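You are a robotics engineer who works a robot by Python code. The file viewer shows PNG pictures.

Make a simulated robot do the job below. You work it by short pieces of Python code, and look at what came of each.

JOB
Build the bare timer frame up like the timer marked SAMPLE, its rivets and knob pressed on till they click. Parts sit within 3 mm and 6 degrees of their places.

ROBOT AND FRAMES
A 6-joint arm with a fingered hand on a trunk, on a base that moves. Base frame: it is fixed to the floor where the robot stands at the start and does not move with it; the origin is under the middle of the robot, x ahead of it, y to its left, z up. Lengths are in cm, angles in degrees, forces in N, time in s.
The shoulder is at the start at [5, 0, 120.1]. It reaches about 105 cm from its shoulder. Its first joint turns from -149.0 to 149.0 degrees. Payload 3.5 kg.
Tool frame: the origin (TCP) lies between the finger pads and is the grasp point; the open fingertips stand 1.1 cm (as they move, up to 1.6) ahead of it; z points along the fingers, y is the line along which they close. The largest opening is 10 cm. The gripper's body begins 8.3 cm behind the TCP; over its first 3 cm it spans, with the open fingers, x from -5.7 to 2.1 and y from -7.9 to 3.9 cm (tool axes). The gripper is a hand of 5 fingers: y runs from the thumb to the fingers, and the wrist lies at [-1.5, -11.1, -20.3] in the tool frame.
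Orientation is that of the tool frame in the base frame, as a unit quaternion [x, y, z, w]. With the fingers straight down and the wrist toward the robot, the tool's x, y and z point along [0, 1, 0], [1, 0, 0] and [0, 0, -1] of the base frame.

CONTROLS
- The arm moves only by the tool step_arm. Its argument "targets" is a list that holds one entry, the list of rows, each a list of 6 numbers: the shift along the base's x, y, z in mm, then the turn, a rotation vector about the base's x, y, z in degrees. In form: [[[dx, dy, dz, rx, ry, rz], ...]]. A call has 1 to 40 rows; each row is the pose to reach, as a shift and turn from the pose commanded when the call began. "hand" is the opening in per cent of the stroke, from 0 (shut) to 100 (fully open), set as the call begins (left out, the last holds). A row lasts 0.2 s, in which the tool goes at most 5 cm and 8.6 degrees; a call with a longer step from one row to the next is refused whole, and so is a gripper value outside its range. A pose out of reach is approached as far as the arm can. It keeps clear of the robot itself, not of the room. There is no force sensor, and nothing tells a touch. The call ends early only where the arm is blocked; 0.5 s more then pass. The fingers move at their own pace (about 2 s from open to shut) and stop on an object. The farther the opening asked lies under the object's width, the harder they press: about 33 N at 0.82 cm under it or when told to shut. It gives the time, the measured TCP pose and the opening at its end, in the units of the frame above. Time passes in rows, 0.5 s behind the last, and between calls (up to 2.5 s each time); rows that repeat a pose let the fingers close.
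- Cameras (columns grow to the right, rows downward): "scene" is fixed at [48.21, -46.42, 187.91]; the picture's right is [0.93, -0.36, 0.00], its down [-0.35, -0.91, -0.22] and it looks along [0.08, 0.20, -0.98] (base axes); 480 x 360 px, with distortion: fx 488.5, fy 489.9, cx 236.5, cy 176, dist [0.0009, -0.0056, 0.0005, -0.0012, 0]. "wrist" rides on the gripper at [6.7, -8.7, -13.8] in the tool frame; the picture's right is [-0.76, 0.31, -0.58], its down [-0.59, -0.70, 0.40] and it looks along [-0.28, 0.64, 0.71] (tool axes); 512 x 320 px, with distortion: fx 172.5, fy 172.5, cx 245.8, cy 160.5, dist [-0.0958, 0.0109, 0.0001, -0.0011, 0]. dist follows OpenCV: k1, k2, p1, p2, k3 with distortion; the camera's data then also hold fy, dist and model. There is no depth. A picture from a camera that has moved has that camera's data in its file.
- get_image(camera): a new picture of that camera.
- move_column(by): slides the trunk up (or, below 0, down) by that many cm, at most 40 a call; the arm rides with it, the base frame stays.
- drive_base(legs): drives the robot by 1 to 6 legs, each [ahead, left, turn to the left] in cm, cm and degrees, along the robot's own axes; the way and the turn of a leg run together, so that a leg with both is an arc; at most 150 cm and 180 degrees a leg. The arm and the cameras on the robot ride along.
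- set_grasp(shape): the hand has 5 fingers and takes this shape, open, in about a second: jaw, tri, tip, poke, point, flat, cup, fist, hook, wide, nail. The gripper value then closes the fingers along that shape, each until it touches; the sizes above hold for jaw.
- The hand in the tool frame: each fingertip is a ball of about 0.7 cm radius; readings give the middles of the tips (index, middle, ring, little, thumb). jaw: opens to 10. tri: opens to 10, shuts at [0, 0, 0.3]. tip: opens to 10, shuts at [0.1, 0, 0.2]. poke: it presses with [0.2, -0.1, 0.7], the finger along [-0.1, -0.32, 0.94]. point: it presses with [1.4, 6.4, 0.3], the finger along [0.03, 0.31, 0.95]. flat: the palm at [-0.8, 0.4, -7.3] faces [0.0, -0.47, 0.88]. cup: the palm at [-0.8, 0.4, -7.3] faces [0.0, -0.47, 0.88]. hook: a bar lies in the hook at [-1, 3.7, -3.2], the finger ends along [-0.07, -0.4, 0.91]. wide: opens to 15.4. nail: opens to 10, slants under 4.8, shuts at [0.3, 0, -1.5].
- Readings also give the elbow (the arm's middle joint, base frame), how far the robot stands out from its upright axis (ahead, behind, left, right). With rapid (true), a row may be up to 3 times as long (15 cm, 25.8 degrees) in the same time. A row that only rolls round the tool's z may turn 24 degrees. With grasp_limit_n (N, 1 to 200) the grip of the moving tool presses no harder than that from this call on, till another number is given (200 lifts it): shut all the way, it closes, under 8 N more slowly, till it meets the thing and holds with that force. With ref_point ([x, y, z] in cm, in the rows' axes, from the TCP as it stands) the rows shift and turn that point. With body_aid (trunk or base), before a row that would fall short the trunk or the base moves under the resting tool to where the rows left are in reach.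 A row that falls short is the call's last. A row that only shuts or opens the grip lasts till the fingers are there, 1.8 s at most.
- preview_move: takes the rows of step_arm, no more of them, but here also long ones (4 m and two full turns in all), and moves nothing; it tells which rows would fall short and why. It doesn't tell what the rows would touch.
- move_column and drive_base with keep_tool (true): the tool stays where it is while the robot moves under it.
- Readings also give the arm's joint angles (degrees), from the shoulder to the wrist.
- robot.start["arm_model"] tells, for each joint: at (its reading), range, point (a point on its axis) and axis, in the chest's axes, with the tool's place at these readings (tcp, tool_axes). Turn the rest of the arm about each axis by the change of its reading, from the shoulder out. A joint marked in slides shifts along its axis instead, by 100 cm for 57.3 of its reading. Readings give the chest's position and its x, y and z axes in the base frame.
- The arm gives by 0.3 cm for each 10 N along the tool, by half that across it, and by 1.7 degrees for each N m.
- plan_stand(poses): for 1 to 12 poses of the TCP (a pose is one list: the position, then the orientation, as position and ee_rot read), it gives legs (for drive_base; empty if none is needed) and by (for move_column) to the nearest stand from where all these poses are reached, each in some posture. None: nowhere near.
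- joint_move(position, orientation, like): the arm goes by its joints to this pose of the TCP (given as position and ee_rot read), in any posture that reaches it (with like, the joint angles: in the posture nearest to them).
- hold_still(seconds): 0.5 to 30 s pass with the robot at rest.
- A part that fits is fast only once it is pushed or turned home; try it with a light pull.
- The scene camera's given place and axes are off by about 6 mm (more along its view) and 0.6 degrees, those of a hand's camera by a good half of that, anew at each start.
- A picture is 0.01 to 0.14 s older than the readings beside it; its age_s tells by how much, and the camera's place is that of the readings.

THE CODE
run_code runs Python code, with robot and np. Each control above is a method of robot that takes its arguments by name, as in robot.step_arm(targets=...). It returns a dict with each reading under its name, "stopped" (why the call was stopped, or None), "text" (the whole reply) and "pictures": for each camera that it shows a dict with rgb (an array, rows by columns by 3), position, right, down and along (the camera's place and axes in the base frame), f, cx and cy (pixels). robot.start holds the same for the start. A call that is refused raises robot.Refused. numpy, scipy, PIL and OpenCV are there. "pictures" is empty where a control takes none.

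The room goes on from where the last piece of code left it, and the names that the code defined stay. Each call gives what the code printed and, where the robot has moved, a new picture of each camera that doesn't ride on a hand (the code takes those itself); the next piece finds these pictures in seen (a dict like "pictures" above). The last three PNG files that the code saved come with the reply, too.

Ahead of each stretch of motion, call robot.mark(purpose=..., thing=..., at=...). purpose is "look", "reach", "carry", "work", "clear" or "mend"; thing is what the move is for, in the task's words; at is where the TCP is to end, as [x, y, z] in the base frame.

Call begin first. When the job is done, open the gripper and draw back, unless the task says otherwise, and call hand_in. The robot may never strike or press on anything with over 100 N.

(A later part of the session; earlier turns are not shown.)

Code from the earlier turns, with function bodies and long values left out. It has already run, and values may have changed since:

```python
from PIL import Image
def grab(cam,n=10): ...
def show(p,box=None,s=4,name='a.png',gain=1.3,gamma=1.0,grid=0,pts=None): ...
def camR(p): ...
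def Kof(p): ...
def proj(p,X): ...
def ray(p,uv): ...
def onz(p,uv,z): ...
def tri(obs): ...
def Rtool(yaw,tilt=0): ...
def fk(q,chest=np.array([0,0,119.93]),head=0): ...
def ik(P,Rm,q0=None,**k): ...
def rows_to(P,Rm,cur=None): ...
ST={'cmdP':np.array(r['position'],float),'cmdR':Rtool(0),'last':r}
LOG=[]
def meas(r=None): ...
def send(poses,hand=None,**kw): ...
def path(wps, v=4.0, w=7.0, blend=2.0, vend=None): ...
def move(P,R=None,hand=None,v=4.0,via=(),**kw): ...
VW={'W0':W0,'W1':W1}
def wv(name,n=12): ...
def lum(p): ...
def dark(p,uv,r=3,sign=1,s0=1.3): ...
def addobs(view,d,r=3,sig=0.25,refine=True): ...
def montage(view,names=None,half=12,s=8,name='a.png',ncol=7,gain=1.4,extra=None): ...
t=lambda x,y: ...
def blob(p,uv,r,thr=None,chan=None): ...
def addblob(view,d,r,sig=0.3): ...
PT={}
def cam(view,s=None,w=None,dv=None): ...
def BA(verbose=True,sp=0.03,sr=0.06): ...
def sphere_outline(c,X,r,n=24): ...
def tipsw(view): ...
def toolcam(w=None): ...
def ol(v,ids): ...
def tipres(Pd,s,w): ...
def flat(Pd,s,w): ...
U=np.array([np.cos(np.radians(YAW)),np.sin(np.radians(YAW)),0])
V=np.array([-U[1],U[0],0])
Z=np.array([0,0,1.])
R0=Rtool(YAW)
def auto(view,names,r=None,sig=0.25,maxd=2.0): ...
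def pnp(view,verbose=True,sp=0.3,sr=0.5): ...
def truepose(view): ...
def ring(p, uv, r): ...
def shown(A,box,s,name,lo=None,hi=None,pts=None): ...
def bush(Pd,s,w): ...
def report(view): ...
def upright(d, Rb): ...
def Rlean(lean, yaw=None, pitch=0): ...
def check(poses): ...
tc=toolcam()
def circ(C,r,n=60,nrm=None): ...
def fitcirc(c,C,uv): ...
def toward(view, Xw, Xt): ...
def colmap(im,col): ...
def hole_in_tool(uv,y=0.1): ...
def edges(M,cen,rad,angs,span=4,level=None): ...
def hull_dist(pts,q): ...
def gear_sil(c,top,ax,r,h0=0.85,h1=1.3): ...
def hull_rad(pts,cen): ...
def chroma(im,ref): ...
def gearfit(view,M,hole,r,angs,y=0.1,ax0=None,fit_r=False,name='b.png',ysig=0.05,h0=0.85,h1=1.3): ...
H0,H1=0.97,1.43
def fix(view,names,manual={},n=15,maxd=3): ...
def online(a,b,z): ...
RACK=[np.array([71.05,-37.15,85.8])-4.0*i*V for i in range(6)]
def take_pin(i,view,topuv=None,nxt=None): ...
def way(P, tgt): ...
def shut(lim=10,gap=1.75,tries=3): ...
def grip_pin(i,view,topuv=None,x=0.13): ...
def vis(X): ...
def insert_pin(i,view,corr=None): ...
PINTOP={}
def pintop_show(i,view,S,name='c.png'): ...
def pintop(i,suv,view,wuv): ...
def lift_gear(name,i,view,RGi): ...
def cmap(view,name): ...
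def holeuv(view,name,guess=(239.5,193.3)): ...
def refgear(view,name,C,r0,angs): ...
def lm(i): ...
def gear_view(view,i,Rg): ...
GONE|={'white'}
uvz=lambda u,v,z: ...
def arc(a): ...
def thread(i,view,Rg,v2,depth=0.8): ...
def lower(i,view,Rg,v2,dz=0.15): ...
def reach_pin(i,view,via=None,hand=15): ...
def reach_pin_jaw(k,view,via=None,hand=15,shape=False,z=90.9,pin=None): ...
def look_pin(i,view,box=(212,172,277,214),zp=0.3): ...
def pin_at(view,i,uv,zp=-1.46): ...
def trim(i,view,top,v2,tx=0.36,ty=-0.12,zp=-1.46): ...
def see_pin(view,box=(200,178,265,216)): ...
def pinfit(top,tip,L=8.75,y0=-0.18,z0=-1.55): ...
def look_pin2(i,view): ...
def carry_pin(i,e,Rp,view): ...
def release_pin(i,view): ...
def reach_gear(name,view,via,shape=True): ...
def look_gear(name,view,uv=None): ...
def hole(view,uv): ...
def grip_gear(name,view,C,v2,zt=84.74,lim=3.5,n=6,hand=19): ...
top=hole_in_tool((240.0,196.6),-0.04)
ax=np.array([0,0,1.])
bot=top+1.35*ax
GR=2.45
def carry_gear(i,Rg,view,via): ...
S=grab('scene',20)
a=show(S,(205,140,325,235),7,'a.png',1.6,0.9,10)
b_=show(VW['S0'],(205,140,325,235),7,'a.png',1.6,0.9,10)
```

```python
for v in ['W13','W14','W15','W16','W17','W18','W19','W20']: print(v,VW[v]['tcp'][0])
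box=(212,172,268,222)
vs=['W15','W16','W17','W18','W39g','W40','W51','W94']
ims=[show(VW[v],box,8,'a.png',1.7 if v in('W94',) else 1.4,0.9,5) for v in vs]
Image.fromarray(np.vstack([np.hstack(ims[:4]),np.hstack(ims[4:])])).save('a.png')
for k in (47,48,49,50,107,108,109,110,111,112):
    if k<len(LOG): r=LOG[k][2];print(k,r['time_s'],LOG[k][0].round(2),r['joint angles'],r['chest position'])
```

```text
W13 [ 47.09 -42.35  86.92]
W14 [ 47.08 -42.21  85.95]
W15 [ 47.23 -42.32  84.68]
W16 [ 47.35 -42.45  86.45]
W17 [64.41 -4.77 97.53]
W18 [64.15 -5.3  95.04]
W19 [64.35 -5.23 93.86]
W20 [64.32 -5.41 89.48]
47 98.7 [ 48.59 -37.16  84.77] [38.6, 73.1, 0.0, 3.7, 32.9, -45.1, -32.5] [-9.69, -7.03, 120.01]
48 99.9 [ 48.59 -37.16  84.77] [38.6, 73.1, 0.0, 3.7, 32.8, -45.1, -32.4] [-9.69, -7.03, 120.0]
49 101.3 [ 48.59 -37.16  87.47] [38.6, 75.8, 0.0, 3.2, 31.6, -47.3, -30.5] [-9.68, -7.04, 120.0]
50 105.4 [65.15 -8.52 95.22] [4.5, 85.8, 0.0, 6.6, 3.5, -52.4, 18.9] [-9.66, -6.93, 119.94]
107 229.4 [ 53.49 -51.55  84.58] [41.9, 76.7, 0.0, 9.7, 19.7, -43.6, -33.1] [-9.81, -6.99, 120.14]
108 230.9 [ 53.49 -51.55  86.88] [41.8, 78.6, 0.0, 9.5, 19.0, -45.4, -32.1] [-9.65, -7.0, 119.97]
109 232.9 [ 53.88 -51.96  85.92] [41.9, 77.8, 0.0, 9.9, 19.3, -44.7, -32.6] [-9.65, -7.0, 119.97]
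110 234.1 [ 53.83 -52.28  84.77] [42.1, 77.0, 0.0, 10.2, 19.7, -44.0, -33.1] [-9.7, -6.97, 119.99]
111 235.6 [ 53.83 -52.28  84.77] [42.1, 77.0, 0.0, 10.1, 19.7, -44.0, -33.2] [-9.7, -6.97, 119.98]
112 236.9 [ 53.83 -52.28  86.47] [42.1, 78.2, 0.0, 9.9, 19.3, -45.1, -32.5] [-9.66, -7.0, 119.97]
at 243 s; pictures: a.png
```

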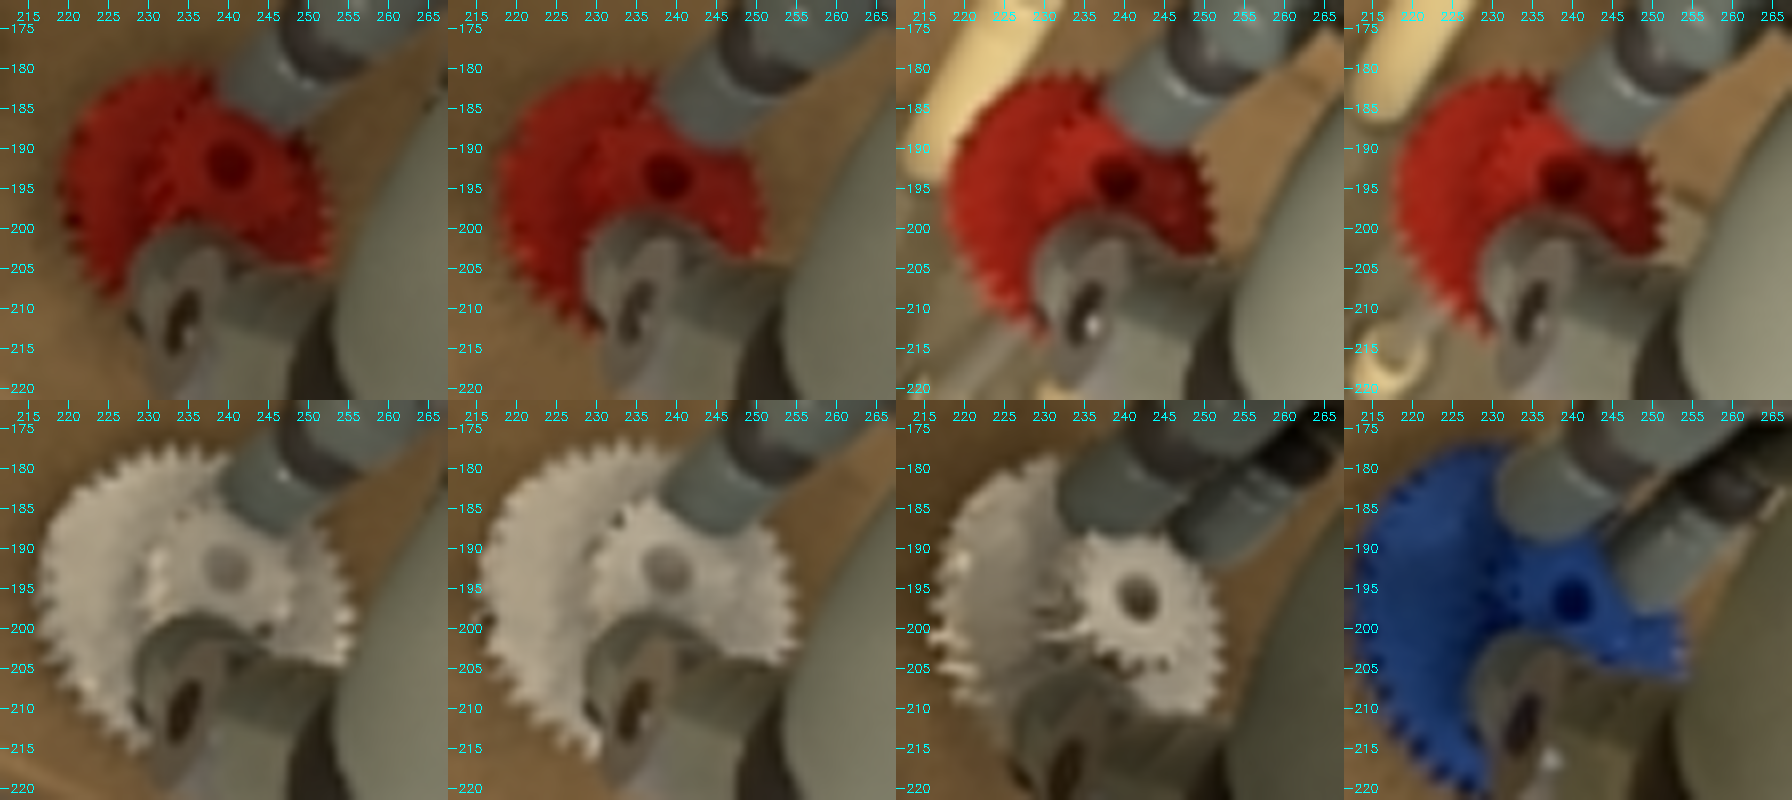

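```python
qs=dark(S,(238.1,183.7),2,s0=1);qw=dark(VW['W96'],(281.8,261.8),2,s0=1)
X,res=tri([(cam('S0'),qs),(cam('W96'),qw)]);print(X,res,onz(cam('S0'),[qs],84.73),onz(cam('W96'),[qw],84.73))
PT['blue']=np.r_[X[:2],84.73]
RY=Rtool(0.0)
g=np.array([X[0],X[1],84.45])-RY@np.array([0.36,-0.12,0])-np.array([-0.1,0.15,0])
check([(g,RY),(g-1.5*Z,RY),(PINTOP[2]+Z,RY)])
robot.mark(purpose='mend',thing='blue gear',at=list(g-1.3*Z))
ST['last']=robot.set_grasp(shape='nail')
move(g,RY,via=[(np.r_[g[:2]+[0.8,2.5],94.2],RY),(np.r_[g[:2],91.5],RY)],hand=28,v=2.6,grasp_limit_n=200);print(ST['last']['fingertips'])
def look_gear(name,view,uv=None,box=(195,145,295,235)):
    P,R=fix(view,[n for n in ['yellow','green','gray','black','blue','orange','pNL','pNR','r4','r3','r2','b4','b5','b6'] if n not in GONE and vis(PT[n]) and n!=name],n=20)
    c=cam(view);q=hole(view,proj(c,PT[name])[0] if uv is None else uv);C=onz(c,[q],PT[name][2])[0];print(q,C,PT[name],'in tool',R.T@(C-P))
    show(VW[view],box,10,'b.png',1.6,0.9,5,pts=np.r_[proj(c,C),proj(tc,VW[view]['tips'][[0,1,4]])]);return C
C=look_gear('blue','W97')
```

```text
[ 57.11 -25.94  84.74] [array([-0.1,  0. ]), array([ 0. , -0.1])] [[ 57.13 -25.94  84.73]] [[ 57.09 -25.94  84.73]]
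[ 57.33 -26.45  84.45] [ 22.45  74.52   0.     5.25  20.34 -41.48 -33.77] 0.0
[ 57.33 -26.45  82.95] [ 22.45  73.08   0.     5.49  20.93 -40.14 -34.54] 0.0
[ 62.9  -10.04  94.05] [  4.7   84.32   0.     5.13   3.86 -47.46  -6.35] 0.0
t 246.9 pos [ 57.38 -26.24  84.28] err [ 0.05  0.21 -0.17] rot [ 0.16 -0.16 -0.08] w 2.85 stopped None
[[0.22, 2.02, -1.42], [-0.92, -1.18, -3.25], [-2.39, -1.56, -4.12], [-3.32, -1.55, -4.92], [0.16, -2.16, -1.46]]
W97 dv [-0.02 -0.02 -0.1   0.17 -0.11  0.06] sd [0.02 0.01 0.02 0.1  0.09 0.07] rms 0.32
{'yellow': (-0.4, -0.2), 'pNL': (0.2, 0.3), 'r4': (-0.1, -0.0), 'r3': (-0.1, -0.2), 'r2': (0.1, -1.0), 'b4': (-0.1, 0.0), 'b5': (0.1, -0.1)}
W97 true [ 57.25 -26.38  84.31] true-cmd [-0.07  0.06 -0.14] rot [ 0.13 -0.17  0.16] read-cmd [ 0.05  0.21 -0.17]
[240.1  193.86] [ 57.09 -26.01  84.73] [ 57.11 -25.94  84.73] in tool [ 0.37 -0.16 -0.42]
at 247 s; pictures: scene, b.png
```

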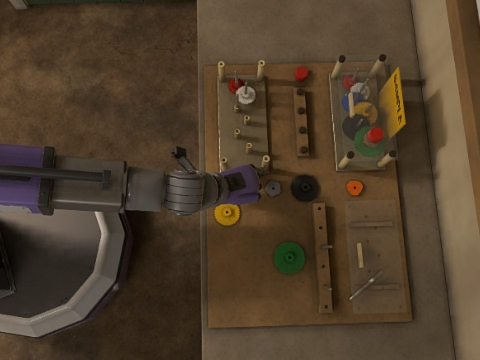

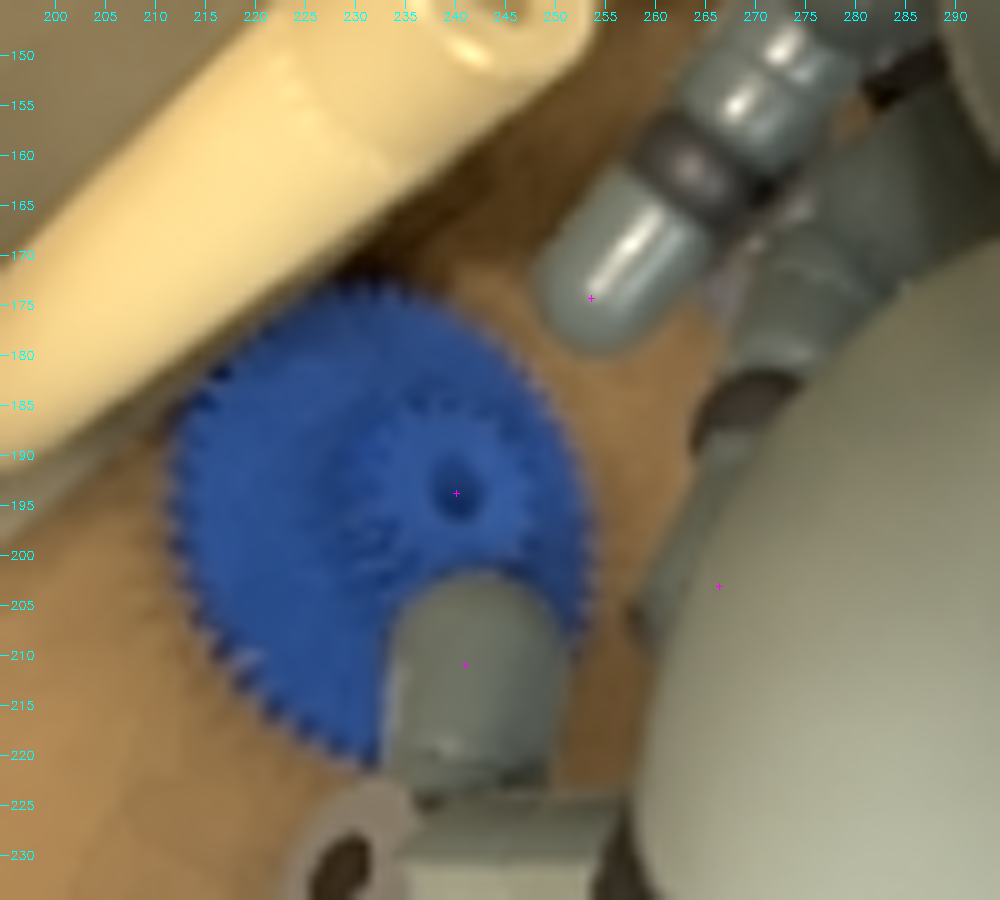

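```python
g=toward('W97',np.array([C[0],C[1],82.95]),np.array([0.35,-0.16,0.0]));P=ST['cmdP']
robot.mark(purpose='reach',thing='blue gear',at=list(g))
r=send([(np.r_[g[:2],P[2]-0.3],RY),(g+0.6*Z,RY),(g+0.2*Z,RY),(g,RY)],hand=22);print(r['fingertips'])
C2=look_gear('blue','W98',box=(210,155,290,230))
```

```text
t 248.0 pos [ 57.14 -26.38  83.24] err [-0.18  0.04  0.15] rot [ 0.   -0.16  0.  ] w 2.17 stopped None
[[0.3, 1.81, -1.39], [-0.92, -1.18, -3.25], [-2.36, -1.73, -4.01], [-3.3, -1.58, -4.82], [0.14, -1.85, -1.59]]
W98 dv [ 0.05 -0.03 -0.1  -0.03 -0.01 -0.  ] sd [0.04 0.01 0.03 0.09 0.08 0.08] rms 0.59
{'pNL': (-0.0, -0.1), 'pNR': (-0.2, 0.7), 'r4': (0.4, -1.1), 'r3': (0.2, -1.3), 'r2': (-0.0, 0.5), 'b4': (-0.1, 0.3), 'b5': (-0.3, 0.1), 'b6': (1.0, -0.7)}
W98 true [ 57.13 -26.41  82.97] true-cmd [-0.2   0.01 -0.12] rot [-0.03 -0.07  0.11] read-cmd [-0.18  0.04  0.15]
[247.99 190.95] [ 56.87 -26.06  84.73] [ 57.11 -25.94  84.73] in tool [ 0.35 -0.25 -1.76]
at 248 s; pictures: scene, b.png
```

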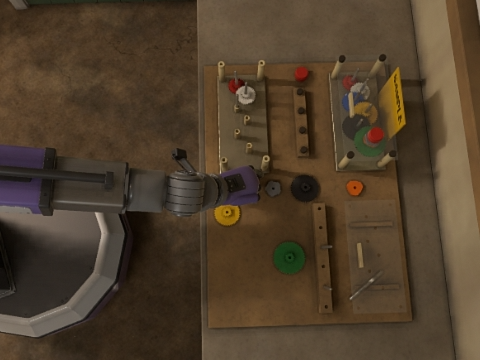

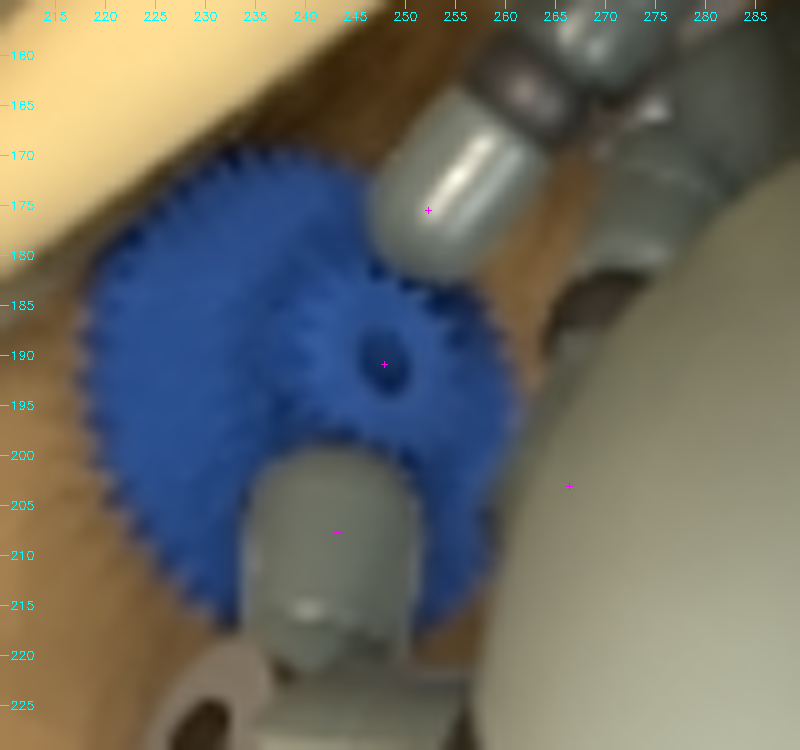

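```python
P=ST['cmdP']
r=send([(P,RY)]*5,hand=0,grasp_limit_n=5);print(r['fingertips'])
wv('W99',20)
a=show(VW['W98'],(212,160,282,225),10,'b.png',1.6,0.9,5);b_=show(VW['W99'],(212,160,282,225),10,'b.png',1.6,0.9,5)
Image.fromarray(np.hstack([a,b_])).save('b.png')
```

```text
t 249.6 pos [ 57.35 -26.4   83.  ] err [ 0.03  0.02 -0.09] rot [ 0.   -0.16  0.  ] w 1.15 stopped None
[[0.37, 1.36, -1.49], [-0.86, -1.58, -4.28], [-2.28, -1.98, -5.0], [-3.25, -1.82, -5.87], [0.28, -1.43, -1.5]]
at 250 s; pictures: scene, b.png
```

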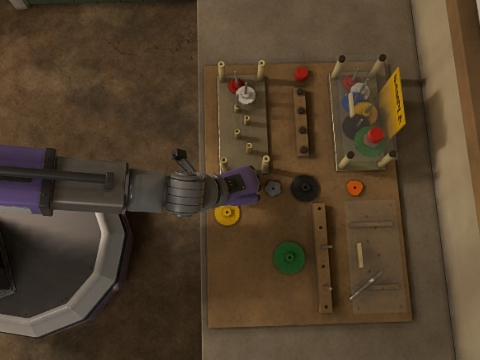

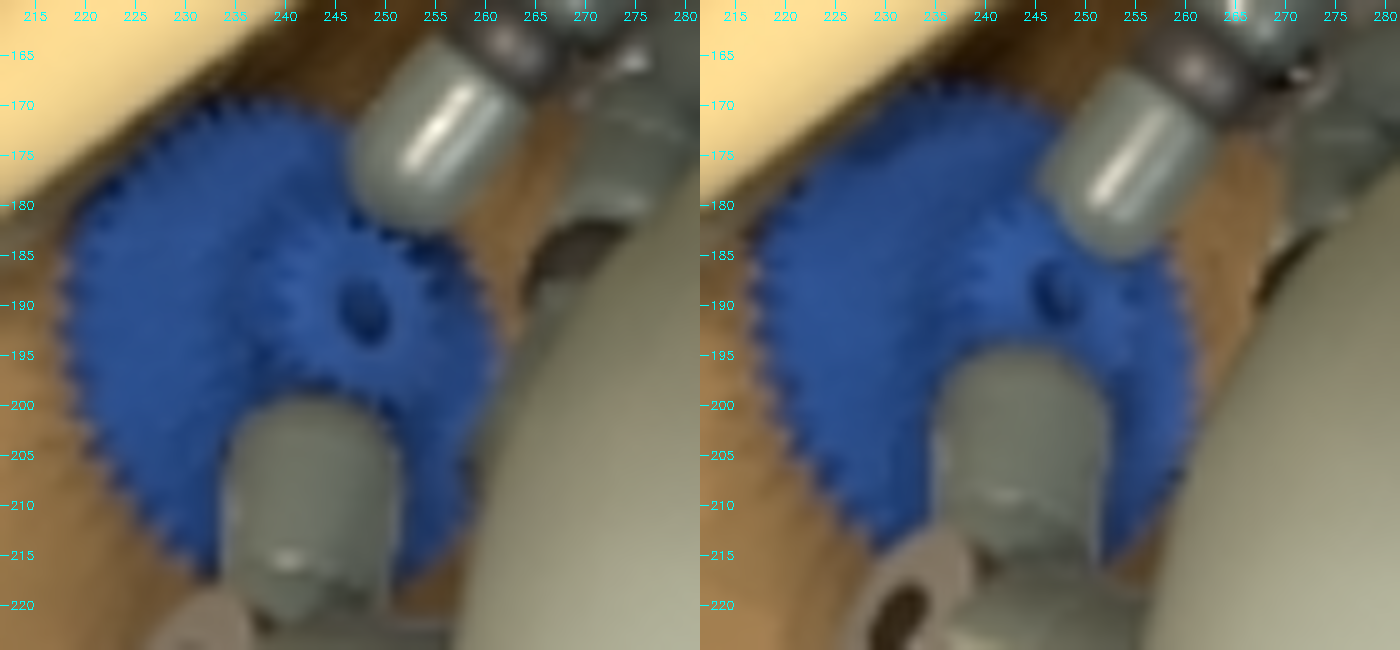

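```python
b=PT['b3'];robot.mark(purpose='carry',thing='blue gear',at=[b[0],b[1],b[2]-0.3])
P=ST['cmdP']
r=send([(P+h*Z-0.1*min(h,1)*V,RY) for h in (0.15,0.6,1.3,1.9,2.2)]);print(r['fingertips'])
wv('W100',20)
for v in('W99','W100'):
    q=hole(v,(246.8,188.6));print(q,[hole_in_tool(q,y).round(2) for y in(-0.2,-0.05,0.1)])
a=show(VW['W99'],(212,160,282,225),10,'b.png',1.6,0.9,5);b_=show(VW['W100'],(212,160,282,225),10,'b.png',1.6,0.9,5)
Image.fromarray(np.hstack([a,b_])).save('b.png')
```

```text
t 251.3 pos [ 57.28 -26.37  85.34] err [-0.01  0.15  0.05] rot [ 0.   -0.16  0.  ] w 1.15 stopped None
[[0.37, 1.36, -1.49], [-0.8, -1.5, -4.57], [-2.29, -1.95, -5.26], [-3.27, -1.68, -6.05], [0.28, -1.43, -1.5]]
[246.77 189.81] [array([ 0.49, -0.2 , -1.72]), array([ 0.38, -0.05, -1.5 ]), array([ 0.27,  0.1 , -1.28])]
[247.03 190.37] [array([ 0.42, -0.2 , -1.67]), array([ 0.31, -0.05, -1.45]), array([ 0.2 ,  0.1 , -1.22])]
at 251 s; pictures: scene, b.png
```

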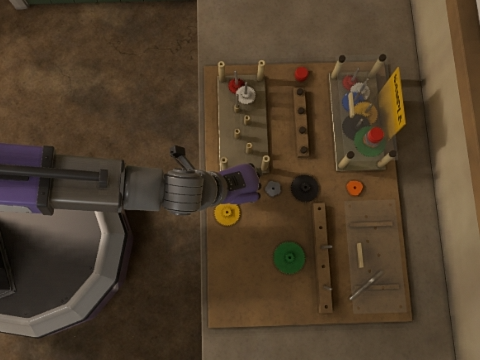

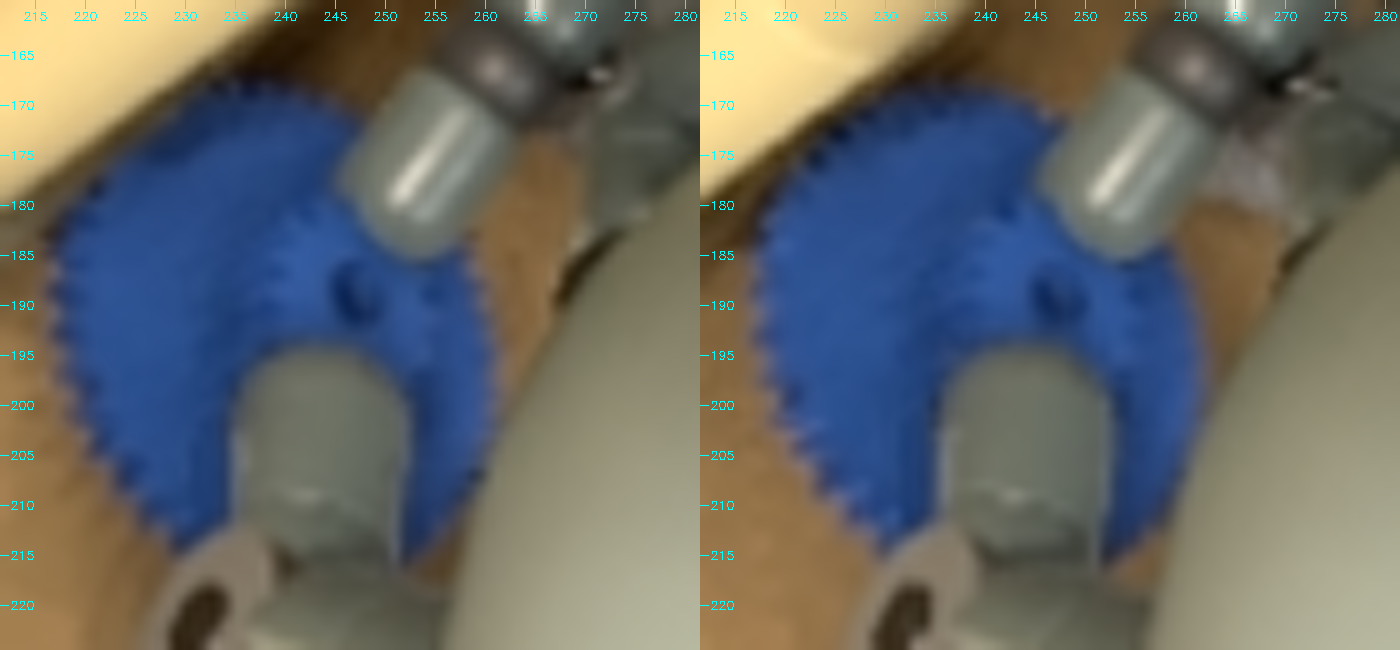

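```python
GONE.add('blue')
top=hole_in_tool((247.2,189.1),-0.1);bot=top+1.35*ax;print(top,bot)
def gear_view(view,i,Rg,box=(195,150,290,230)):
    P,R=fix(view,lm(i));print('hole-pin',P+R@bot-PINTOP[i])
    c=cam(view);show(VW[view],box,11,'b.png',1.4,0.9,5,pts=np.r_[proj(c,[PINTOP[i],PT['b%d'%(i+1)]]),proj(tc,circ(top+H0*ax,GR,40,ax)),proj(tc,top)])
    return P+R@bot-PINTOP[i]
def carry_gear(i,Rg,view,via,v=2.1):
    tgt=PINTOP[i]+0.6*Z-Rg@bot-np.array([-0.08,0.12,-0.05])
    move(tgt,Rg,via=via+[(tgt+np.array([-0.7,-2.5,0.9]),Rg),(tgt+0.7*Z,Rg)],v=v);print(ST['last']['fingertips'])
    return gear_view(view,i,Rg)
carry_gear(2,RY,'W101',[(np.array([57.7,-26.3,90.0]),RY),(np.array([58.5,-24.8,93.2]),RY),(np.array([59.6,-21,94.2]),RY)])
```

```text
[ 0.47 -0.1  -1.71] [ 0.47 -0.1  -0.36]
t 254.3 pos [ 63.12 -10.58  93.23] err [ 0.04  0.05 -0.11] rot [ 0.    0.   -0.08] w 1.15 stopped None
[[0.37, 1.36, -1.49], [-0.8, -1.5, -4.57], [-2.29, -1.95, -5.26], [-3.27, -1.68, -6.05], [0.28, -1.43, -1.5]]
W101 dv [-0.01 -0.14  0.01 -0.02 -0.02 -0.  ] sd [0.02 0.02 0.03 0.07 0.08 0.06] rms 0.25
{'pFL': (0.1, -0.3), 'pFR': (-0.1, 0.4), 'pNL': (0.0, 0.3), 'pNR': (-0.3, -0.1), 'sFL': (0.3, 0.2), 'sFR': (0.3, -0.2), 'gray': (0.0, 0.1), 'green': (0.2, -0.5), 'r1': (0.3, -0.0)}
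W101 true [ 63.06 -10.48  93.34] true-cmd [-0.03  0.15  0.  ] rot [-0.04  0.03  0.02] read-cmd [ 0.04  0.05 -0.11]
hole-pin [0.05 0.03 0.65]
at 254 s; pictures: scene, b.png
```

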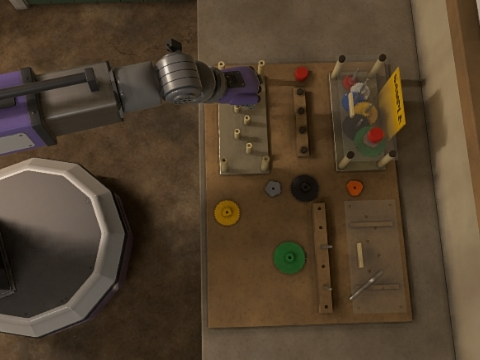

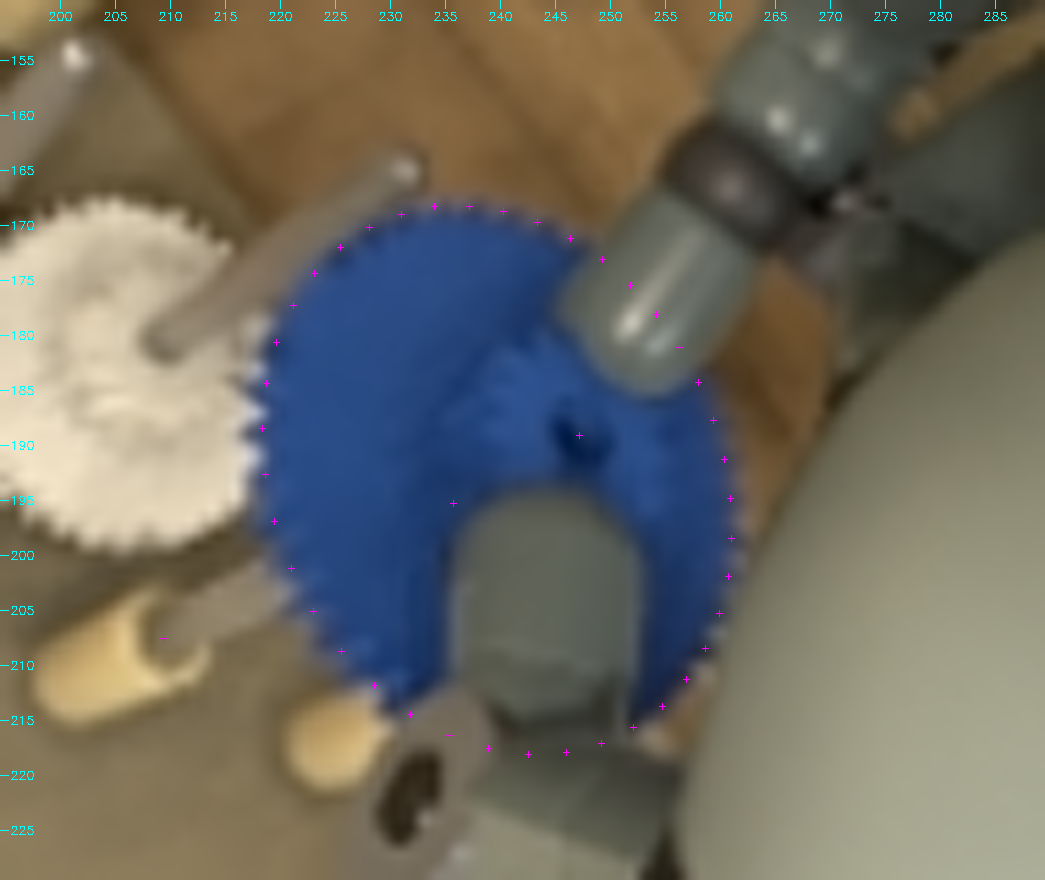

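```python
thread(2,'W101',RY,'W102',depth=1.0)
```

```text
off [0.05 0.03 0.65]
t 255.6 pos [ 62.87 -10.45  91.68] err [-0.16  0.22 -0.01] rot [0. 0. 0.] w 1.15 stopped None
[[0.37, 1.36, -1.49], [-0.8, -1.5, -4.57], [-2.29, -1.95, -5.26], [-3.27, -1.68, -6.05], [0.28, -1.43, -1.5]]
W102 dv [ 0.03 -0.01 -0.1   0.02 -0.03 -0.01] sd [0.03 0.02 0.04 0.08 0.09 0.07] rms 0.27
{'pFL': (-0.1, -0.3), 'pFR': (0.1, 0.8), 'pNR': (-0.2, 0.2), 'sFL': (0.1, -0.3), 'sFR': (0.2, -0.2), 'gray': (-0.1, -0.0), 'green': (0.2, -0.3), 'r1': (0.1, -0.1)}
W102 true [ 62.95 -10.51  91.65] true-cmd [-0.08  0.16 -0.04] rot [-0.08 -0.01  0.01] read-cmd [-0.16  0.22 -0.01]
hole-pin [-0.05  0.   -1.05]
at 256 s; pictures: scene, b.png
```

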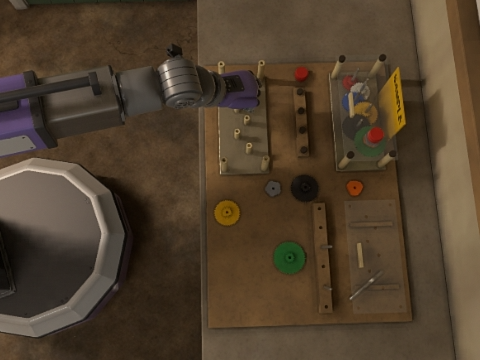

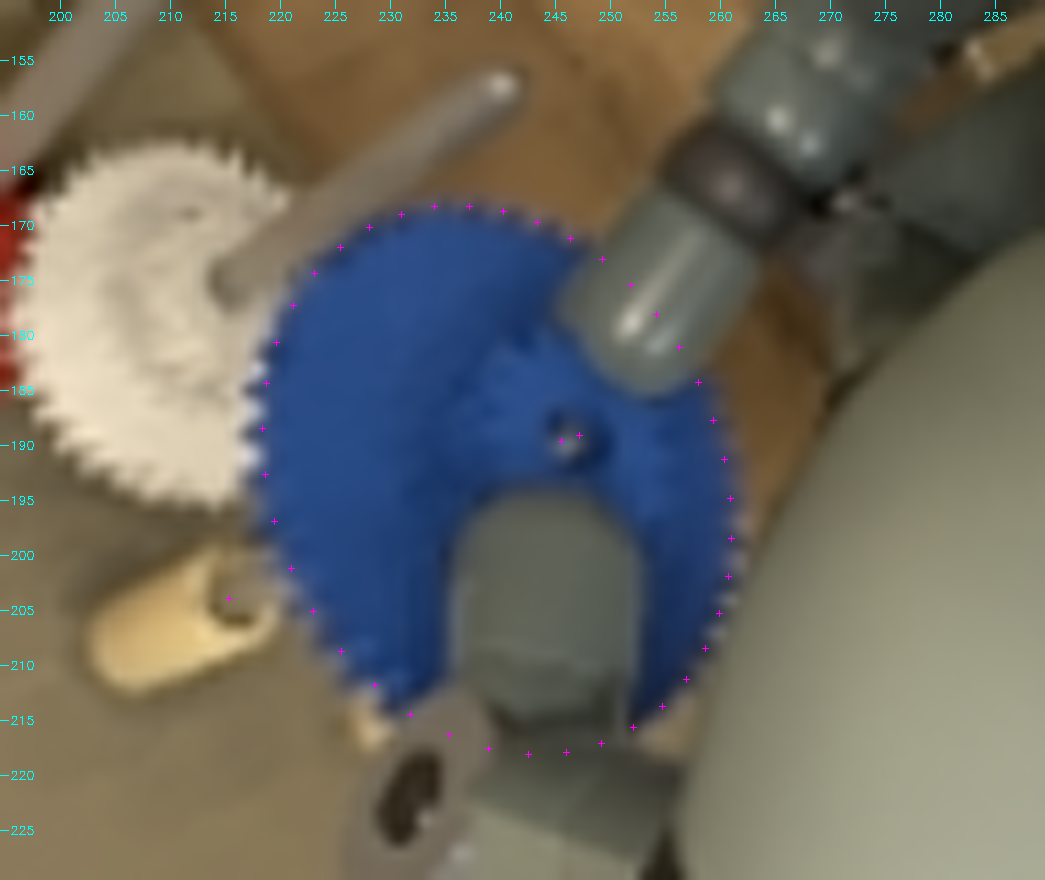

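```python
def lower(i,view,Rg,v2,dz=0.25):
    b=PT['b%d'%(i+1)]
    g=toward(view,online(PINTOP[i],b,b[2]+dz),bot);g1=toward(view,online(PINTOP[i],b,b[2]+1.2),bot)
    P=ST['cmdP'];n=max(2,int(np.ceil((P[2]-g1[2])/1.2)))
    ks=np.r_[0.4,np.arange(1,n)+0.2,n]/n
    r=send([(P+(g1-P)*k,Rg) for k in ks]+[(g1+(g-g1)*k,Rg) for k in (0.45,0.8,1)]);print(r['fingertips'])
    P,R=fix(v2,lm(i));print('bottom-bush',P+R@bot-b)
    c=cam(v2);show(VW[v2],(185,125,315,235),8,'b.png',1.4,0.9,5,pts=np.r_[proj(c,[PINTOP[i],b+H1*Z]),proj(tc,circ(top+H0*ax,GR,40,ax)),proj(tc,top)])
lower(2,'W102',RY,'W103',dz=0.3)
```

```text
t 257.5 pos [ 63.15 -10.48  86.65] err [ 0.06  0.18 -0.1 ] rot [0. 0. 0.] w 1.04 stopped None
[[0.42, 1.22, -1.5], [-0.8, -1.5, -4.57], [-2.27, -1.96, -5.31], [-3.04, -1.62, -6.03], [0.28, -1.43, -1.5]]
W103 dv [-0.09  0.09 -0.06  0.05  0.03 -0.07] sd [0.03 0.02 0.03 0.08 0.08 0.08] rms 0.23
{'pFL': (0.3, -0.2), 'pFR': (-0.4, 0.1), 'b6': (-0.2, 0.4), 'sFL': (-0.0, -0.2), 'sFR': (0.0, -0.2), 'gray': (-0.0, 0.1), 'r1': (0.1, -0.3)}
W103 true [ 63.02 -10.46  86.6 ] true-cmd [-0.07  0.2  -0.16] rot [-0.05 -0.06 -0.04] read-cmd [ 0.06  0.18 -0.1 ]
bottom-bush [0.01 0.04 0.19]
at 258 s; pictures: scene, b.png
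```

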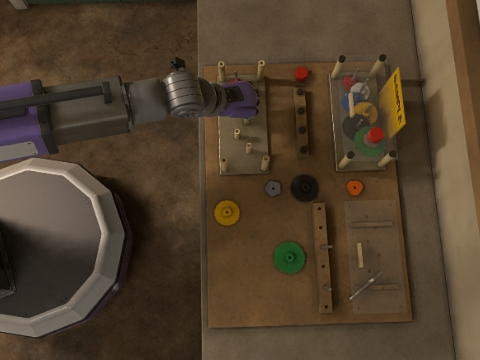

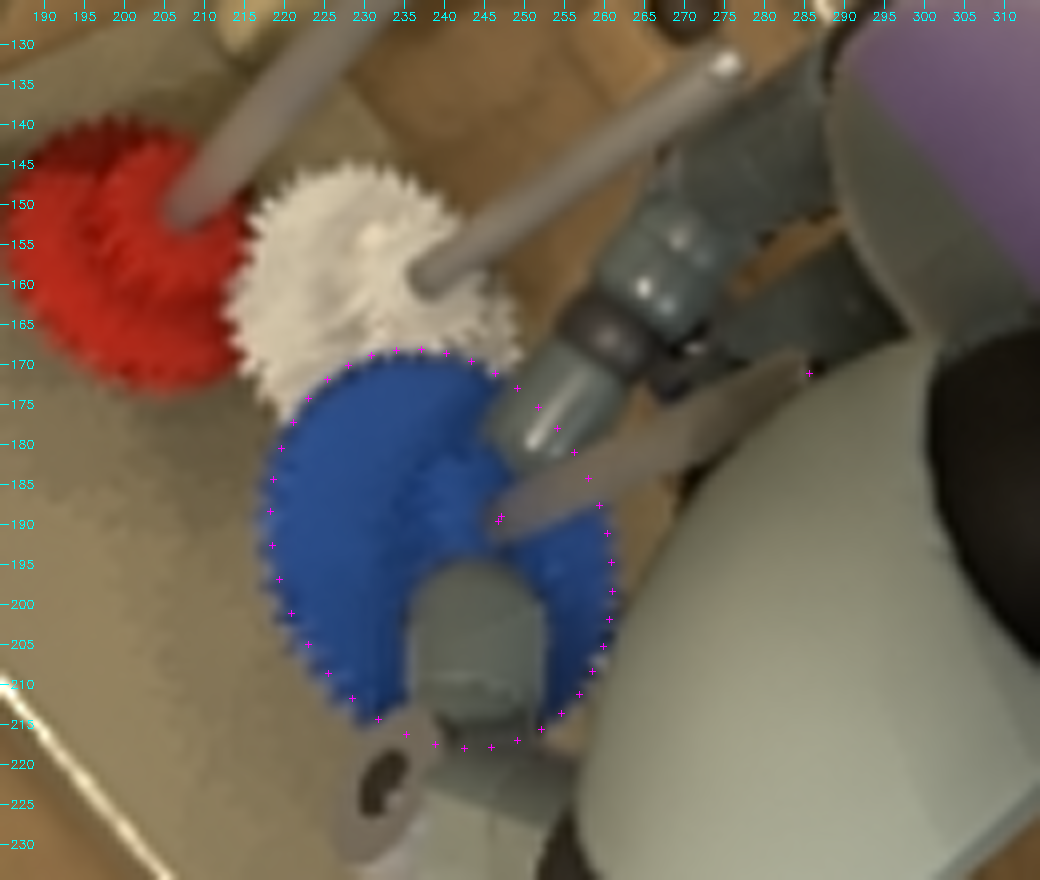

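```python
def release_gear(name,i,view,zt=94.2):
    P=ST['cmdP'].copy();R=ST['cmdR'];H=zt-P[2]
    robot.mark(purpose='clear',thing=name,at=list(P+H*Z))
    hs=[-0.1,-0.12,0.0,0.6]+list(np.linspace(0.6,H,6)[1:-1]+0.2)+[H-0.3,H]
    r=send([(P+h*Z,R) for h in hs],hand=24,grasp_limit_n=200);print(r['fingertips'])
    fix(view,lm(i));c=cam(view);b=PT['b%d'%(i+1)]
    show(VW[view],(160,160,290,260),8,'b.png',1.4,0.9,10,pts=np.r_[proj(c,[PINTOP[i],b+1.35*Z]),proj(c,circ(b+0.42*Z,GR,30))])
release_gear('blue gear',2,'W104')
```

```text
t 260.0 pos [ 63.06 -10.56  94.11] err [-0.03  0.1  -0.09] rot [ 0.   -0.16  0.  ] w 2.37 stopped None
[[0.29, 1.84, -1.26], [-0.89, -1.22, -3.3], [-2.46, -1.71, -4.11], [-3.29, -1.6, -4.89], [0.33, -2.13, -1.46]]
W104 dv [-0.03 -0.02  0.04  0.06 -0.03 -0.05] sd [0.02 0.02 0.03 0.08 0.08 0.06] rms 0.22
{'pFL': (-0.1, -0.3), 'pFR': (0.4, 0.3), 'pNL': (0.1, 0.3), 'pNR': (-0.5, -0.0), 'sFL': (0.1, -0.1), 'sFR': (0.2, -0.2), 'gray': (-0.1, 0.0), 'green': (0.0, -0.2), 'r1': (0.1, -0.3)}
W104 true [ 63.02 -10.48  94.03] true-cmd [-0.06  0.18 -0.17] rot [ 0.02 -0.07  0.  ] read-cmd [-0.03  0.1  -0.09]
at 260 s; pictures: scene, b.png
```

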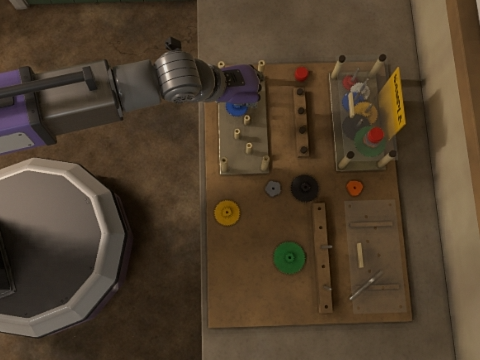

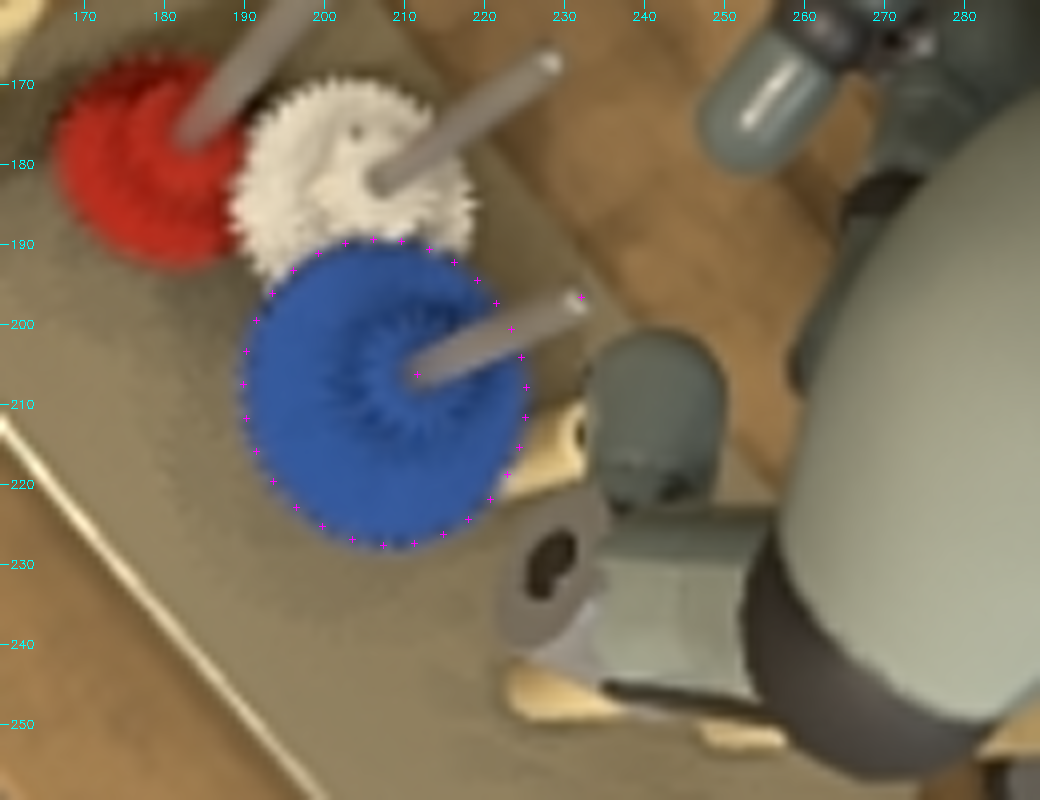

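```python
def reach_pin(k,view,topw):
    X=online(RACK[k],topw,91.1)
    g=X-R0@np.array([0.37,-0.12,-1.46])-np.array([-0.08,0.22,-0.04])
    robot.mark(purpose='reach',thing='axle pin',at=list(g))
    move(g,R0,via=[(g+4.4*Z+3.0*V,R0),(g+3.4*Z+0.3*V,R0),(g+2.4*Z,R0)],hand=15,v=3.2,grasp_limit_n=200);print(ST['last']['fingertips'])
    look_pin(k,view,zp=-1.46);P,R=truepose(view)
    print('pred',online(R.T@(topw-P),R.T@(RACK[k]-P),-1.46),proj(cam(view),topw))
topw=RACK[2]*[1,1,0]+[0,0,92.27]+0.46*U-0.58*V
reach_pin(2,'W105',topw)
```

```text
t 264.2 pos [ 68.75 -45.81  89.52] err [ 0.1   0.06 -0.16] rot [ 0.07 -0.09  0.12] w 1.49 stopped None
[[0.23, 1.45, -1.48], [-0.84, -1.18, -3.19], [-2.46, -1.71, -4.11], [-3.41, -1.56, -4.86], [0.21, -1.5, -1.46]]
W105 dv [-0.02  0.03 -0.01  0.02  0.01 -0.  ] sd [0.02 0.02 0.04 0.1  0.09 0.07] rms 0.17
{'green': (-0.1, -0.3), 'gray': (-0.2, 0.1), 'black': (0.0, -0.0), 'orange': (0.3, 0.2)}
W105 true [ 68.66 -45.71  89.55] true-cmd [ 0.02  0.16 -0.13] rot [0.04 0.06 0.16] read-cmd [ 0.1   0.06 -0.16]
upright pin in tool [ 0.87 -0.61 -1.46]
pred [ 0.4  -0.24 -1.46] [[255.31 187.46]]
at 264 s; pictures: scene, b.png
```

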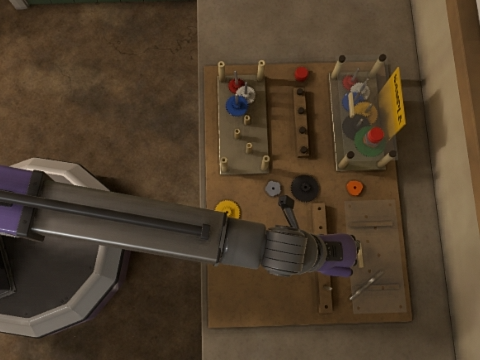

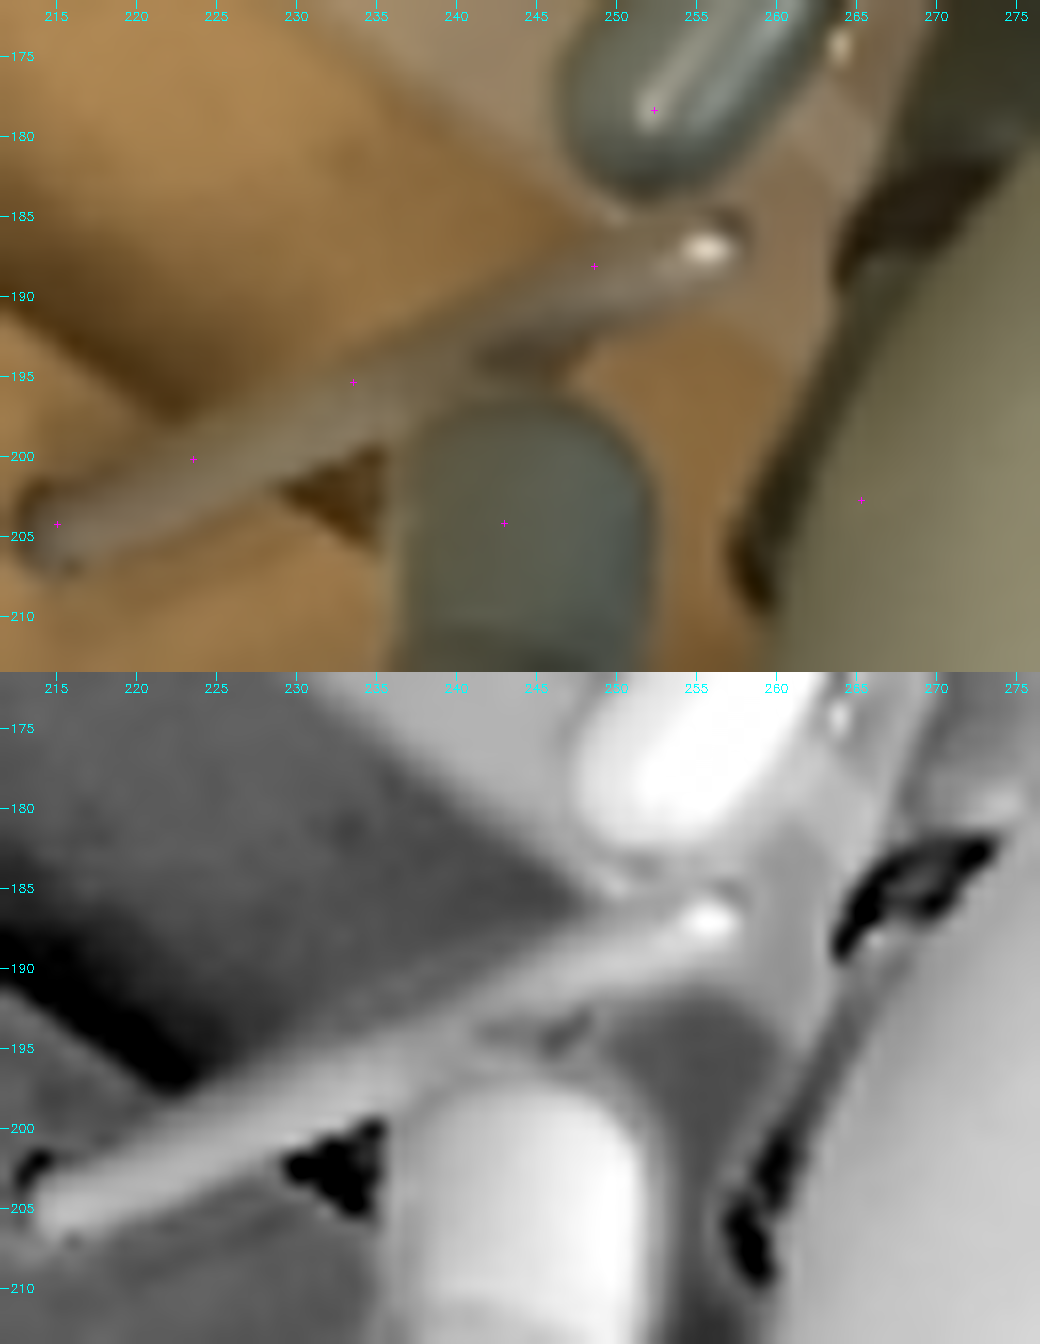

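```python
top_=pin_at('W105',2,(255.2,187.0))
P=ST['cmdP'];print(P,ST['last']['time_s'])
r=send([(P,R0)]*3,hand=0,grasp_limit_n=5);print(r['fingertips'])
look_pin(2,'W106',zp=-1.46)
```

```text
W105 lean [ 0.49 -0.55] top [ 0.31 -0.12 -2.72] at pinch [ 0.42 -0.21 -1.46]
[ 68.65 -45.87  89.68] 264.2
t 266.0 pos [ 68.74 -45.8   89.5 ] err [ 0.09  0.07 -0.18] rot [0.09 0.07 0.12] w 0.1 stopped None
[[0.52, 0.7, -1.59], [-0.78, -1.51, -4.32], [-2.3, -1.95, -4.96], [-3.22, -1.7, -5.9], [0.24, -0.97, -1.59]]
W106 dv [-0.02  0.03 -0.01  0.01  0.01 -0.  ] sd [0.02 0.02 0.04 0.1  0.09 0.07] rms 0.16
{'green': (-0.0, -0.2), 'gray': (-0.1, 0.1), 'black': (-0.1, -0.1), 'orange': (0.3, 0.2)}
W106 true [ 68.65 -45.69  89.53] true-cmd [-0.    0.18 -0.15] rot [0.04 0.07 0.15] read-cmd [ 0.09  0.07 -0.18]
upright pin in tool [ 0.86 -0.58 -1.46]
at 266 s; pictures: scene, b.png
```

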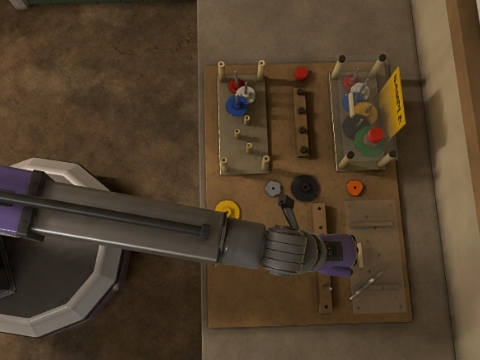

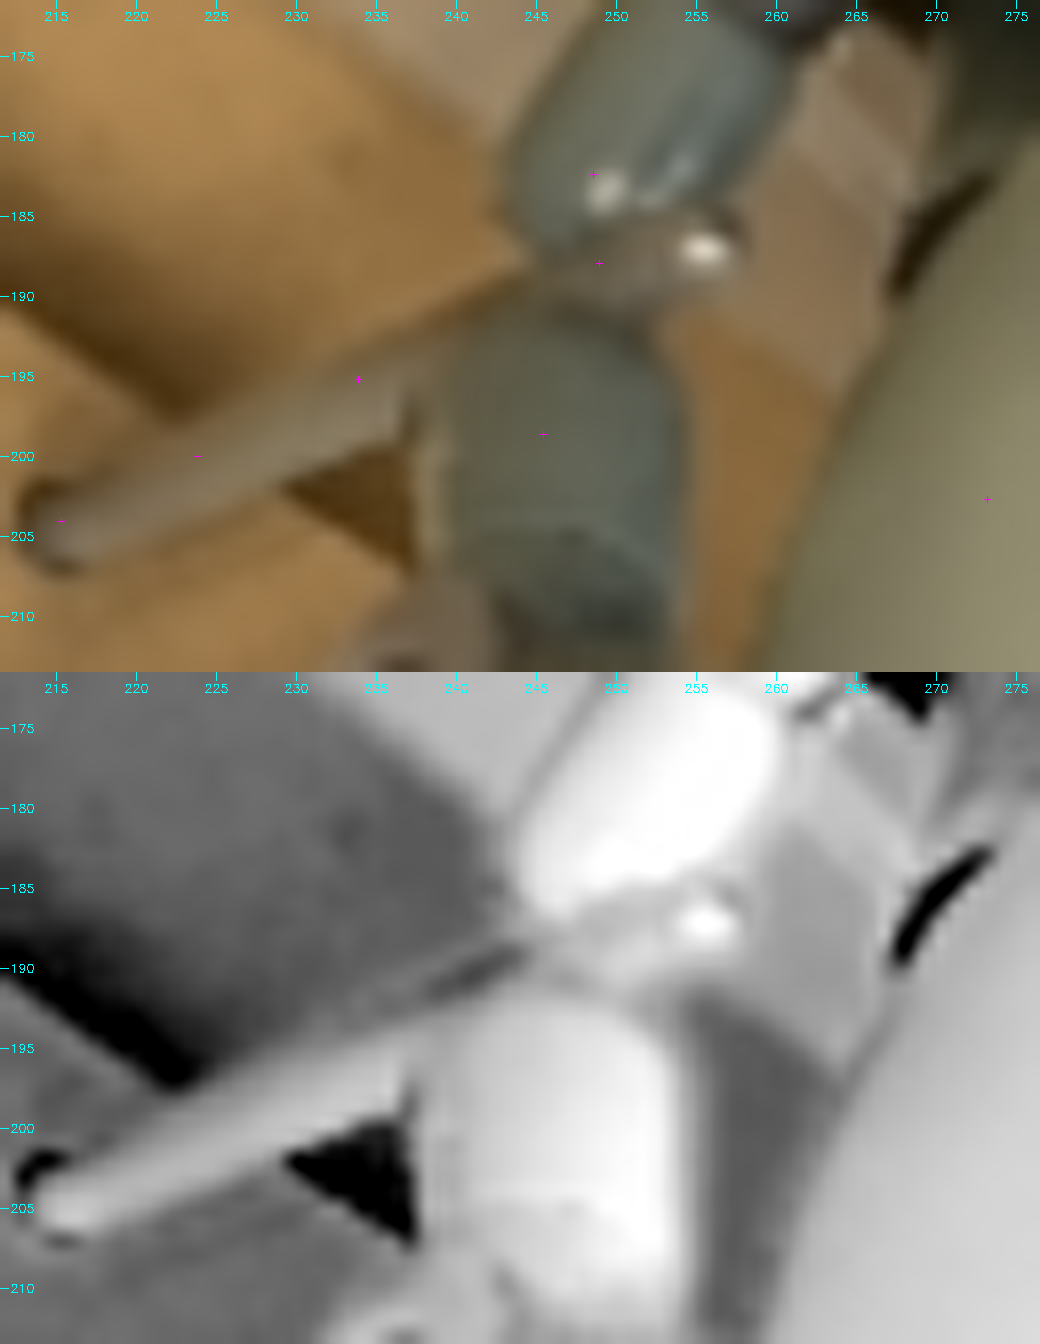

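```python
b=PT['b4'];robot.mark(purpose='carry',thing='axle pin 4',at=[b[0],b[1],90.3])
P=ST['cmdP']
r=send([(P+h*Z+v*V-0.8*v*U,R0) for h,v in ((0.2,0.06),(0.6,0.1),(1.0,0.1),(1.15,0.1))]);print(r['fingertips'])
look_pin(2,'W107',box=(205,172,270,214),zp=-1.46)
```

```text
t 267.2 pos [ 68.61 -45.8   90.68] err [ 0.01 -0.05 -0.15] rot [0.09 0.07 0.12] w 0.1 stopped None
[[0.52, 0.7, -1.59], [-0.81, -1.56, -4.73], [-2.29, -2.05, -5.23], [-3.14, -1.63, -5.96], [0.24, -0.97, -1.59]]
W107 dv [ 0.1   0.08 -0.02  0.01 -0.02  0.03] sd [0.03 0.02 0.04 0.1  0.09 0.07] rms 0.23
{'green': (-0.1, -0.3), 'gray': (0.0, 0.3), 'black': (-0.2, -0.3), 'orange': (0.2, 0.1)}
W107 true [ 68.54 -45.61  90.77] true-cmd [-0.06  0.15 -0.06] rot [0.04 0.05 0.21] read-cmd [ 0.01 -0.05 -0.15]
upright pin in tool [ 0.81 -0.46 -1.46]
at 267 s; pictures: scene, b.png
```

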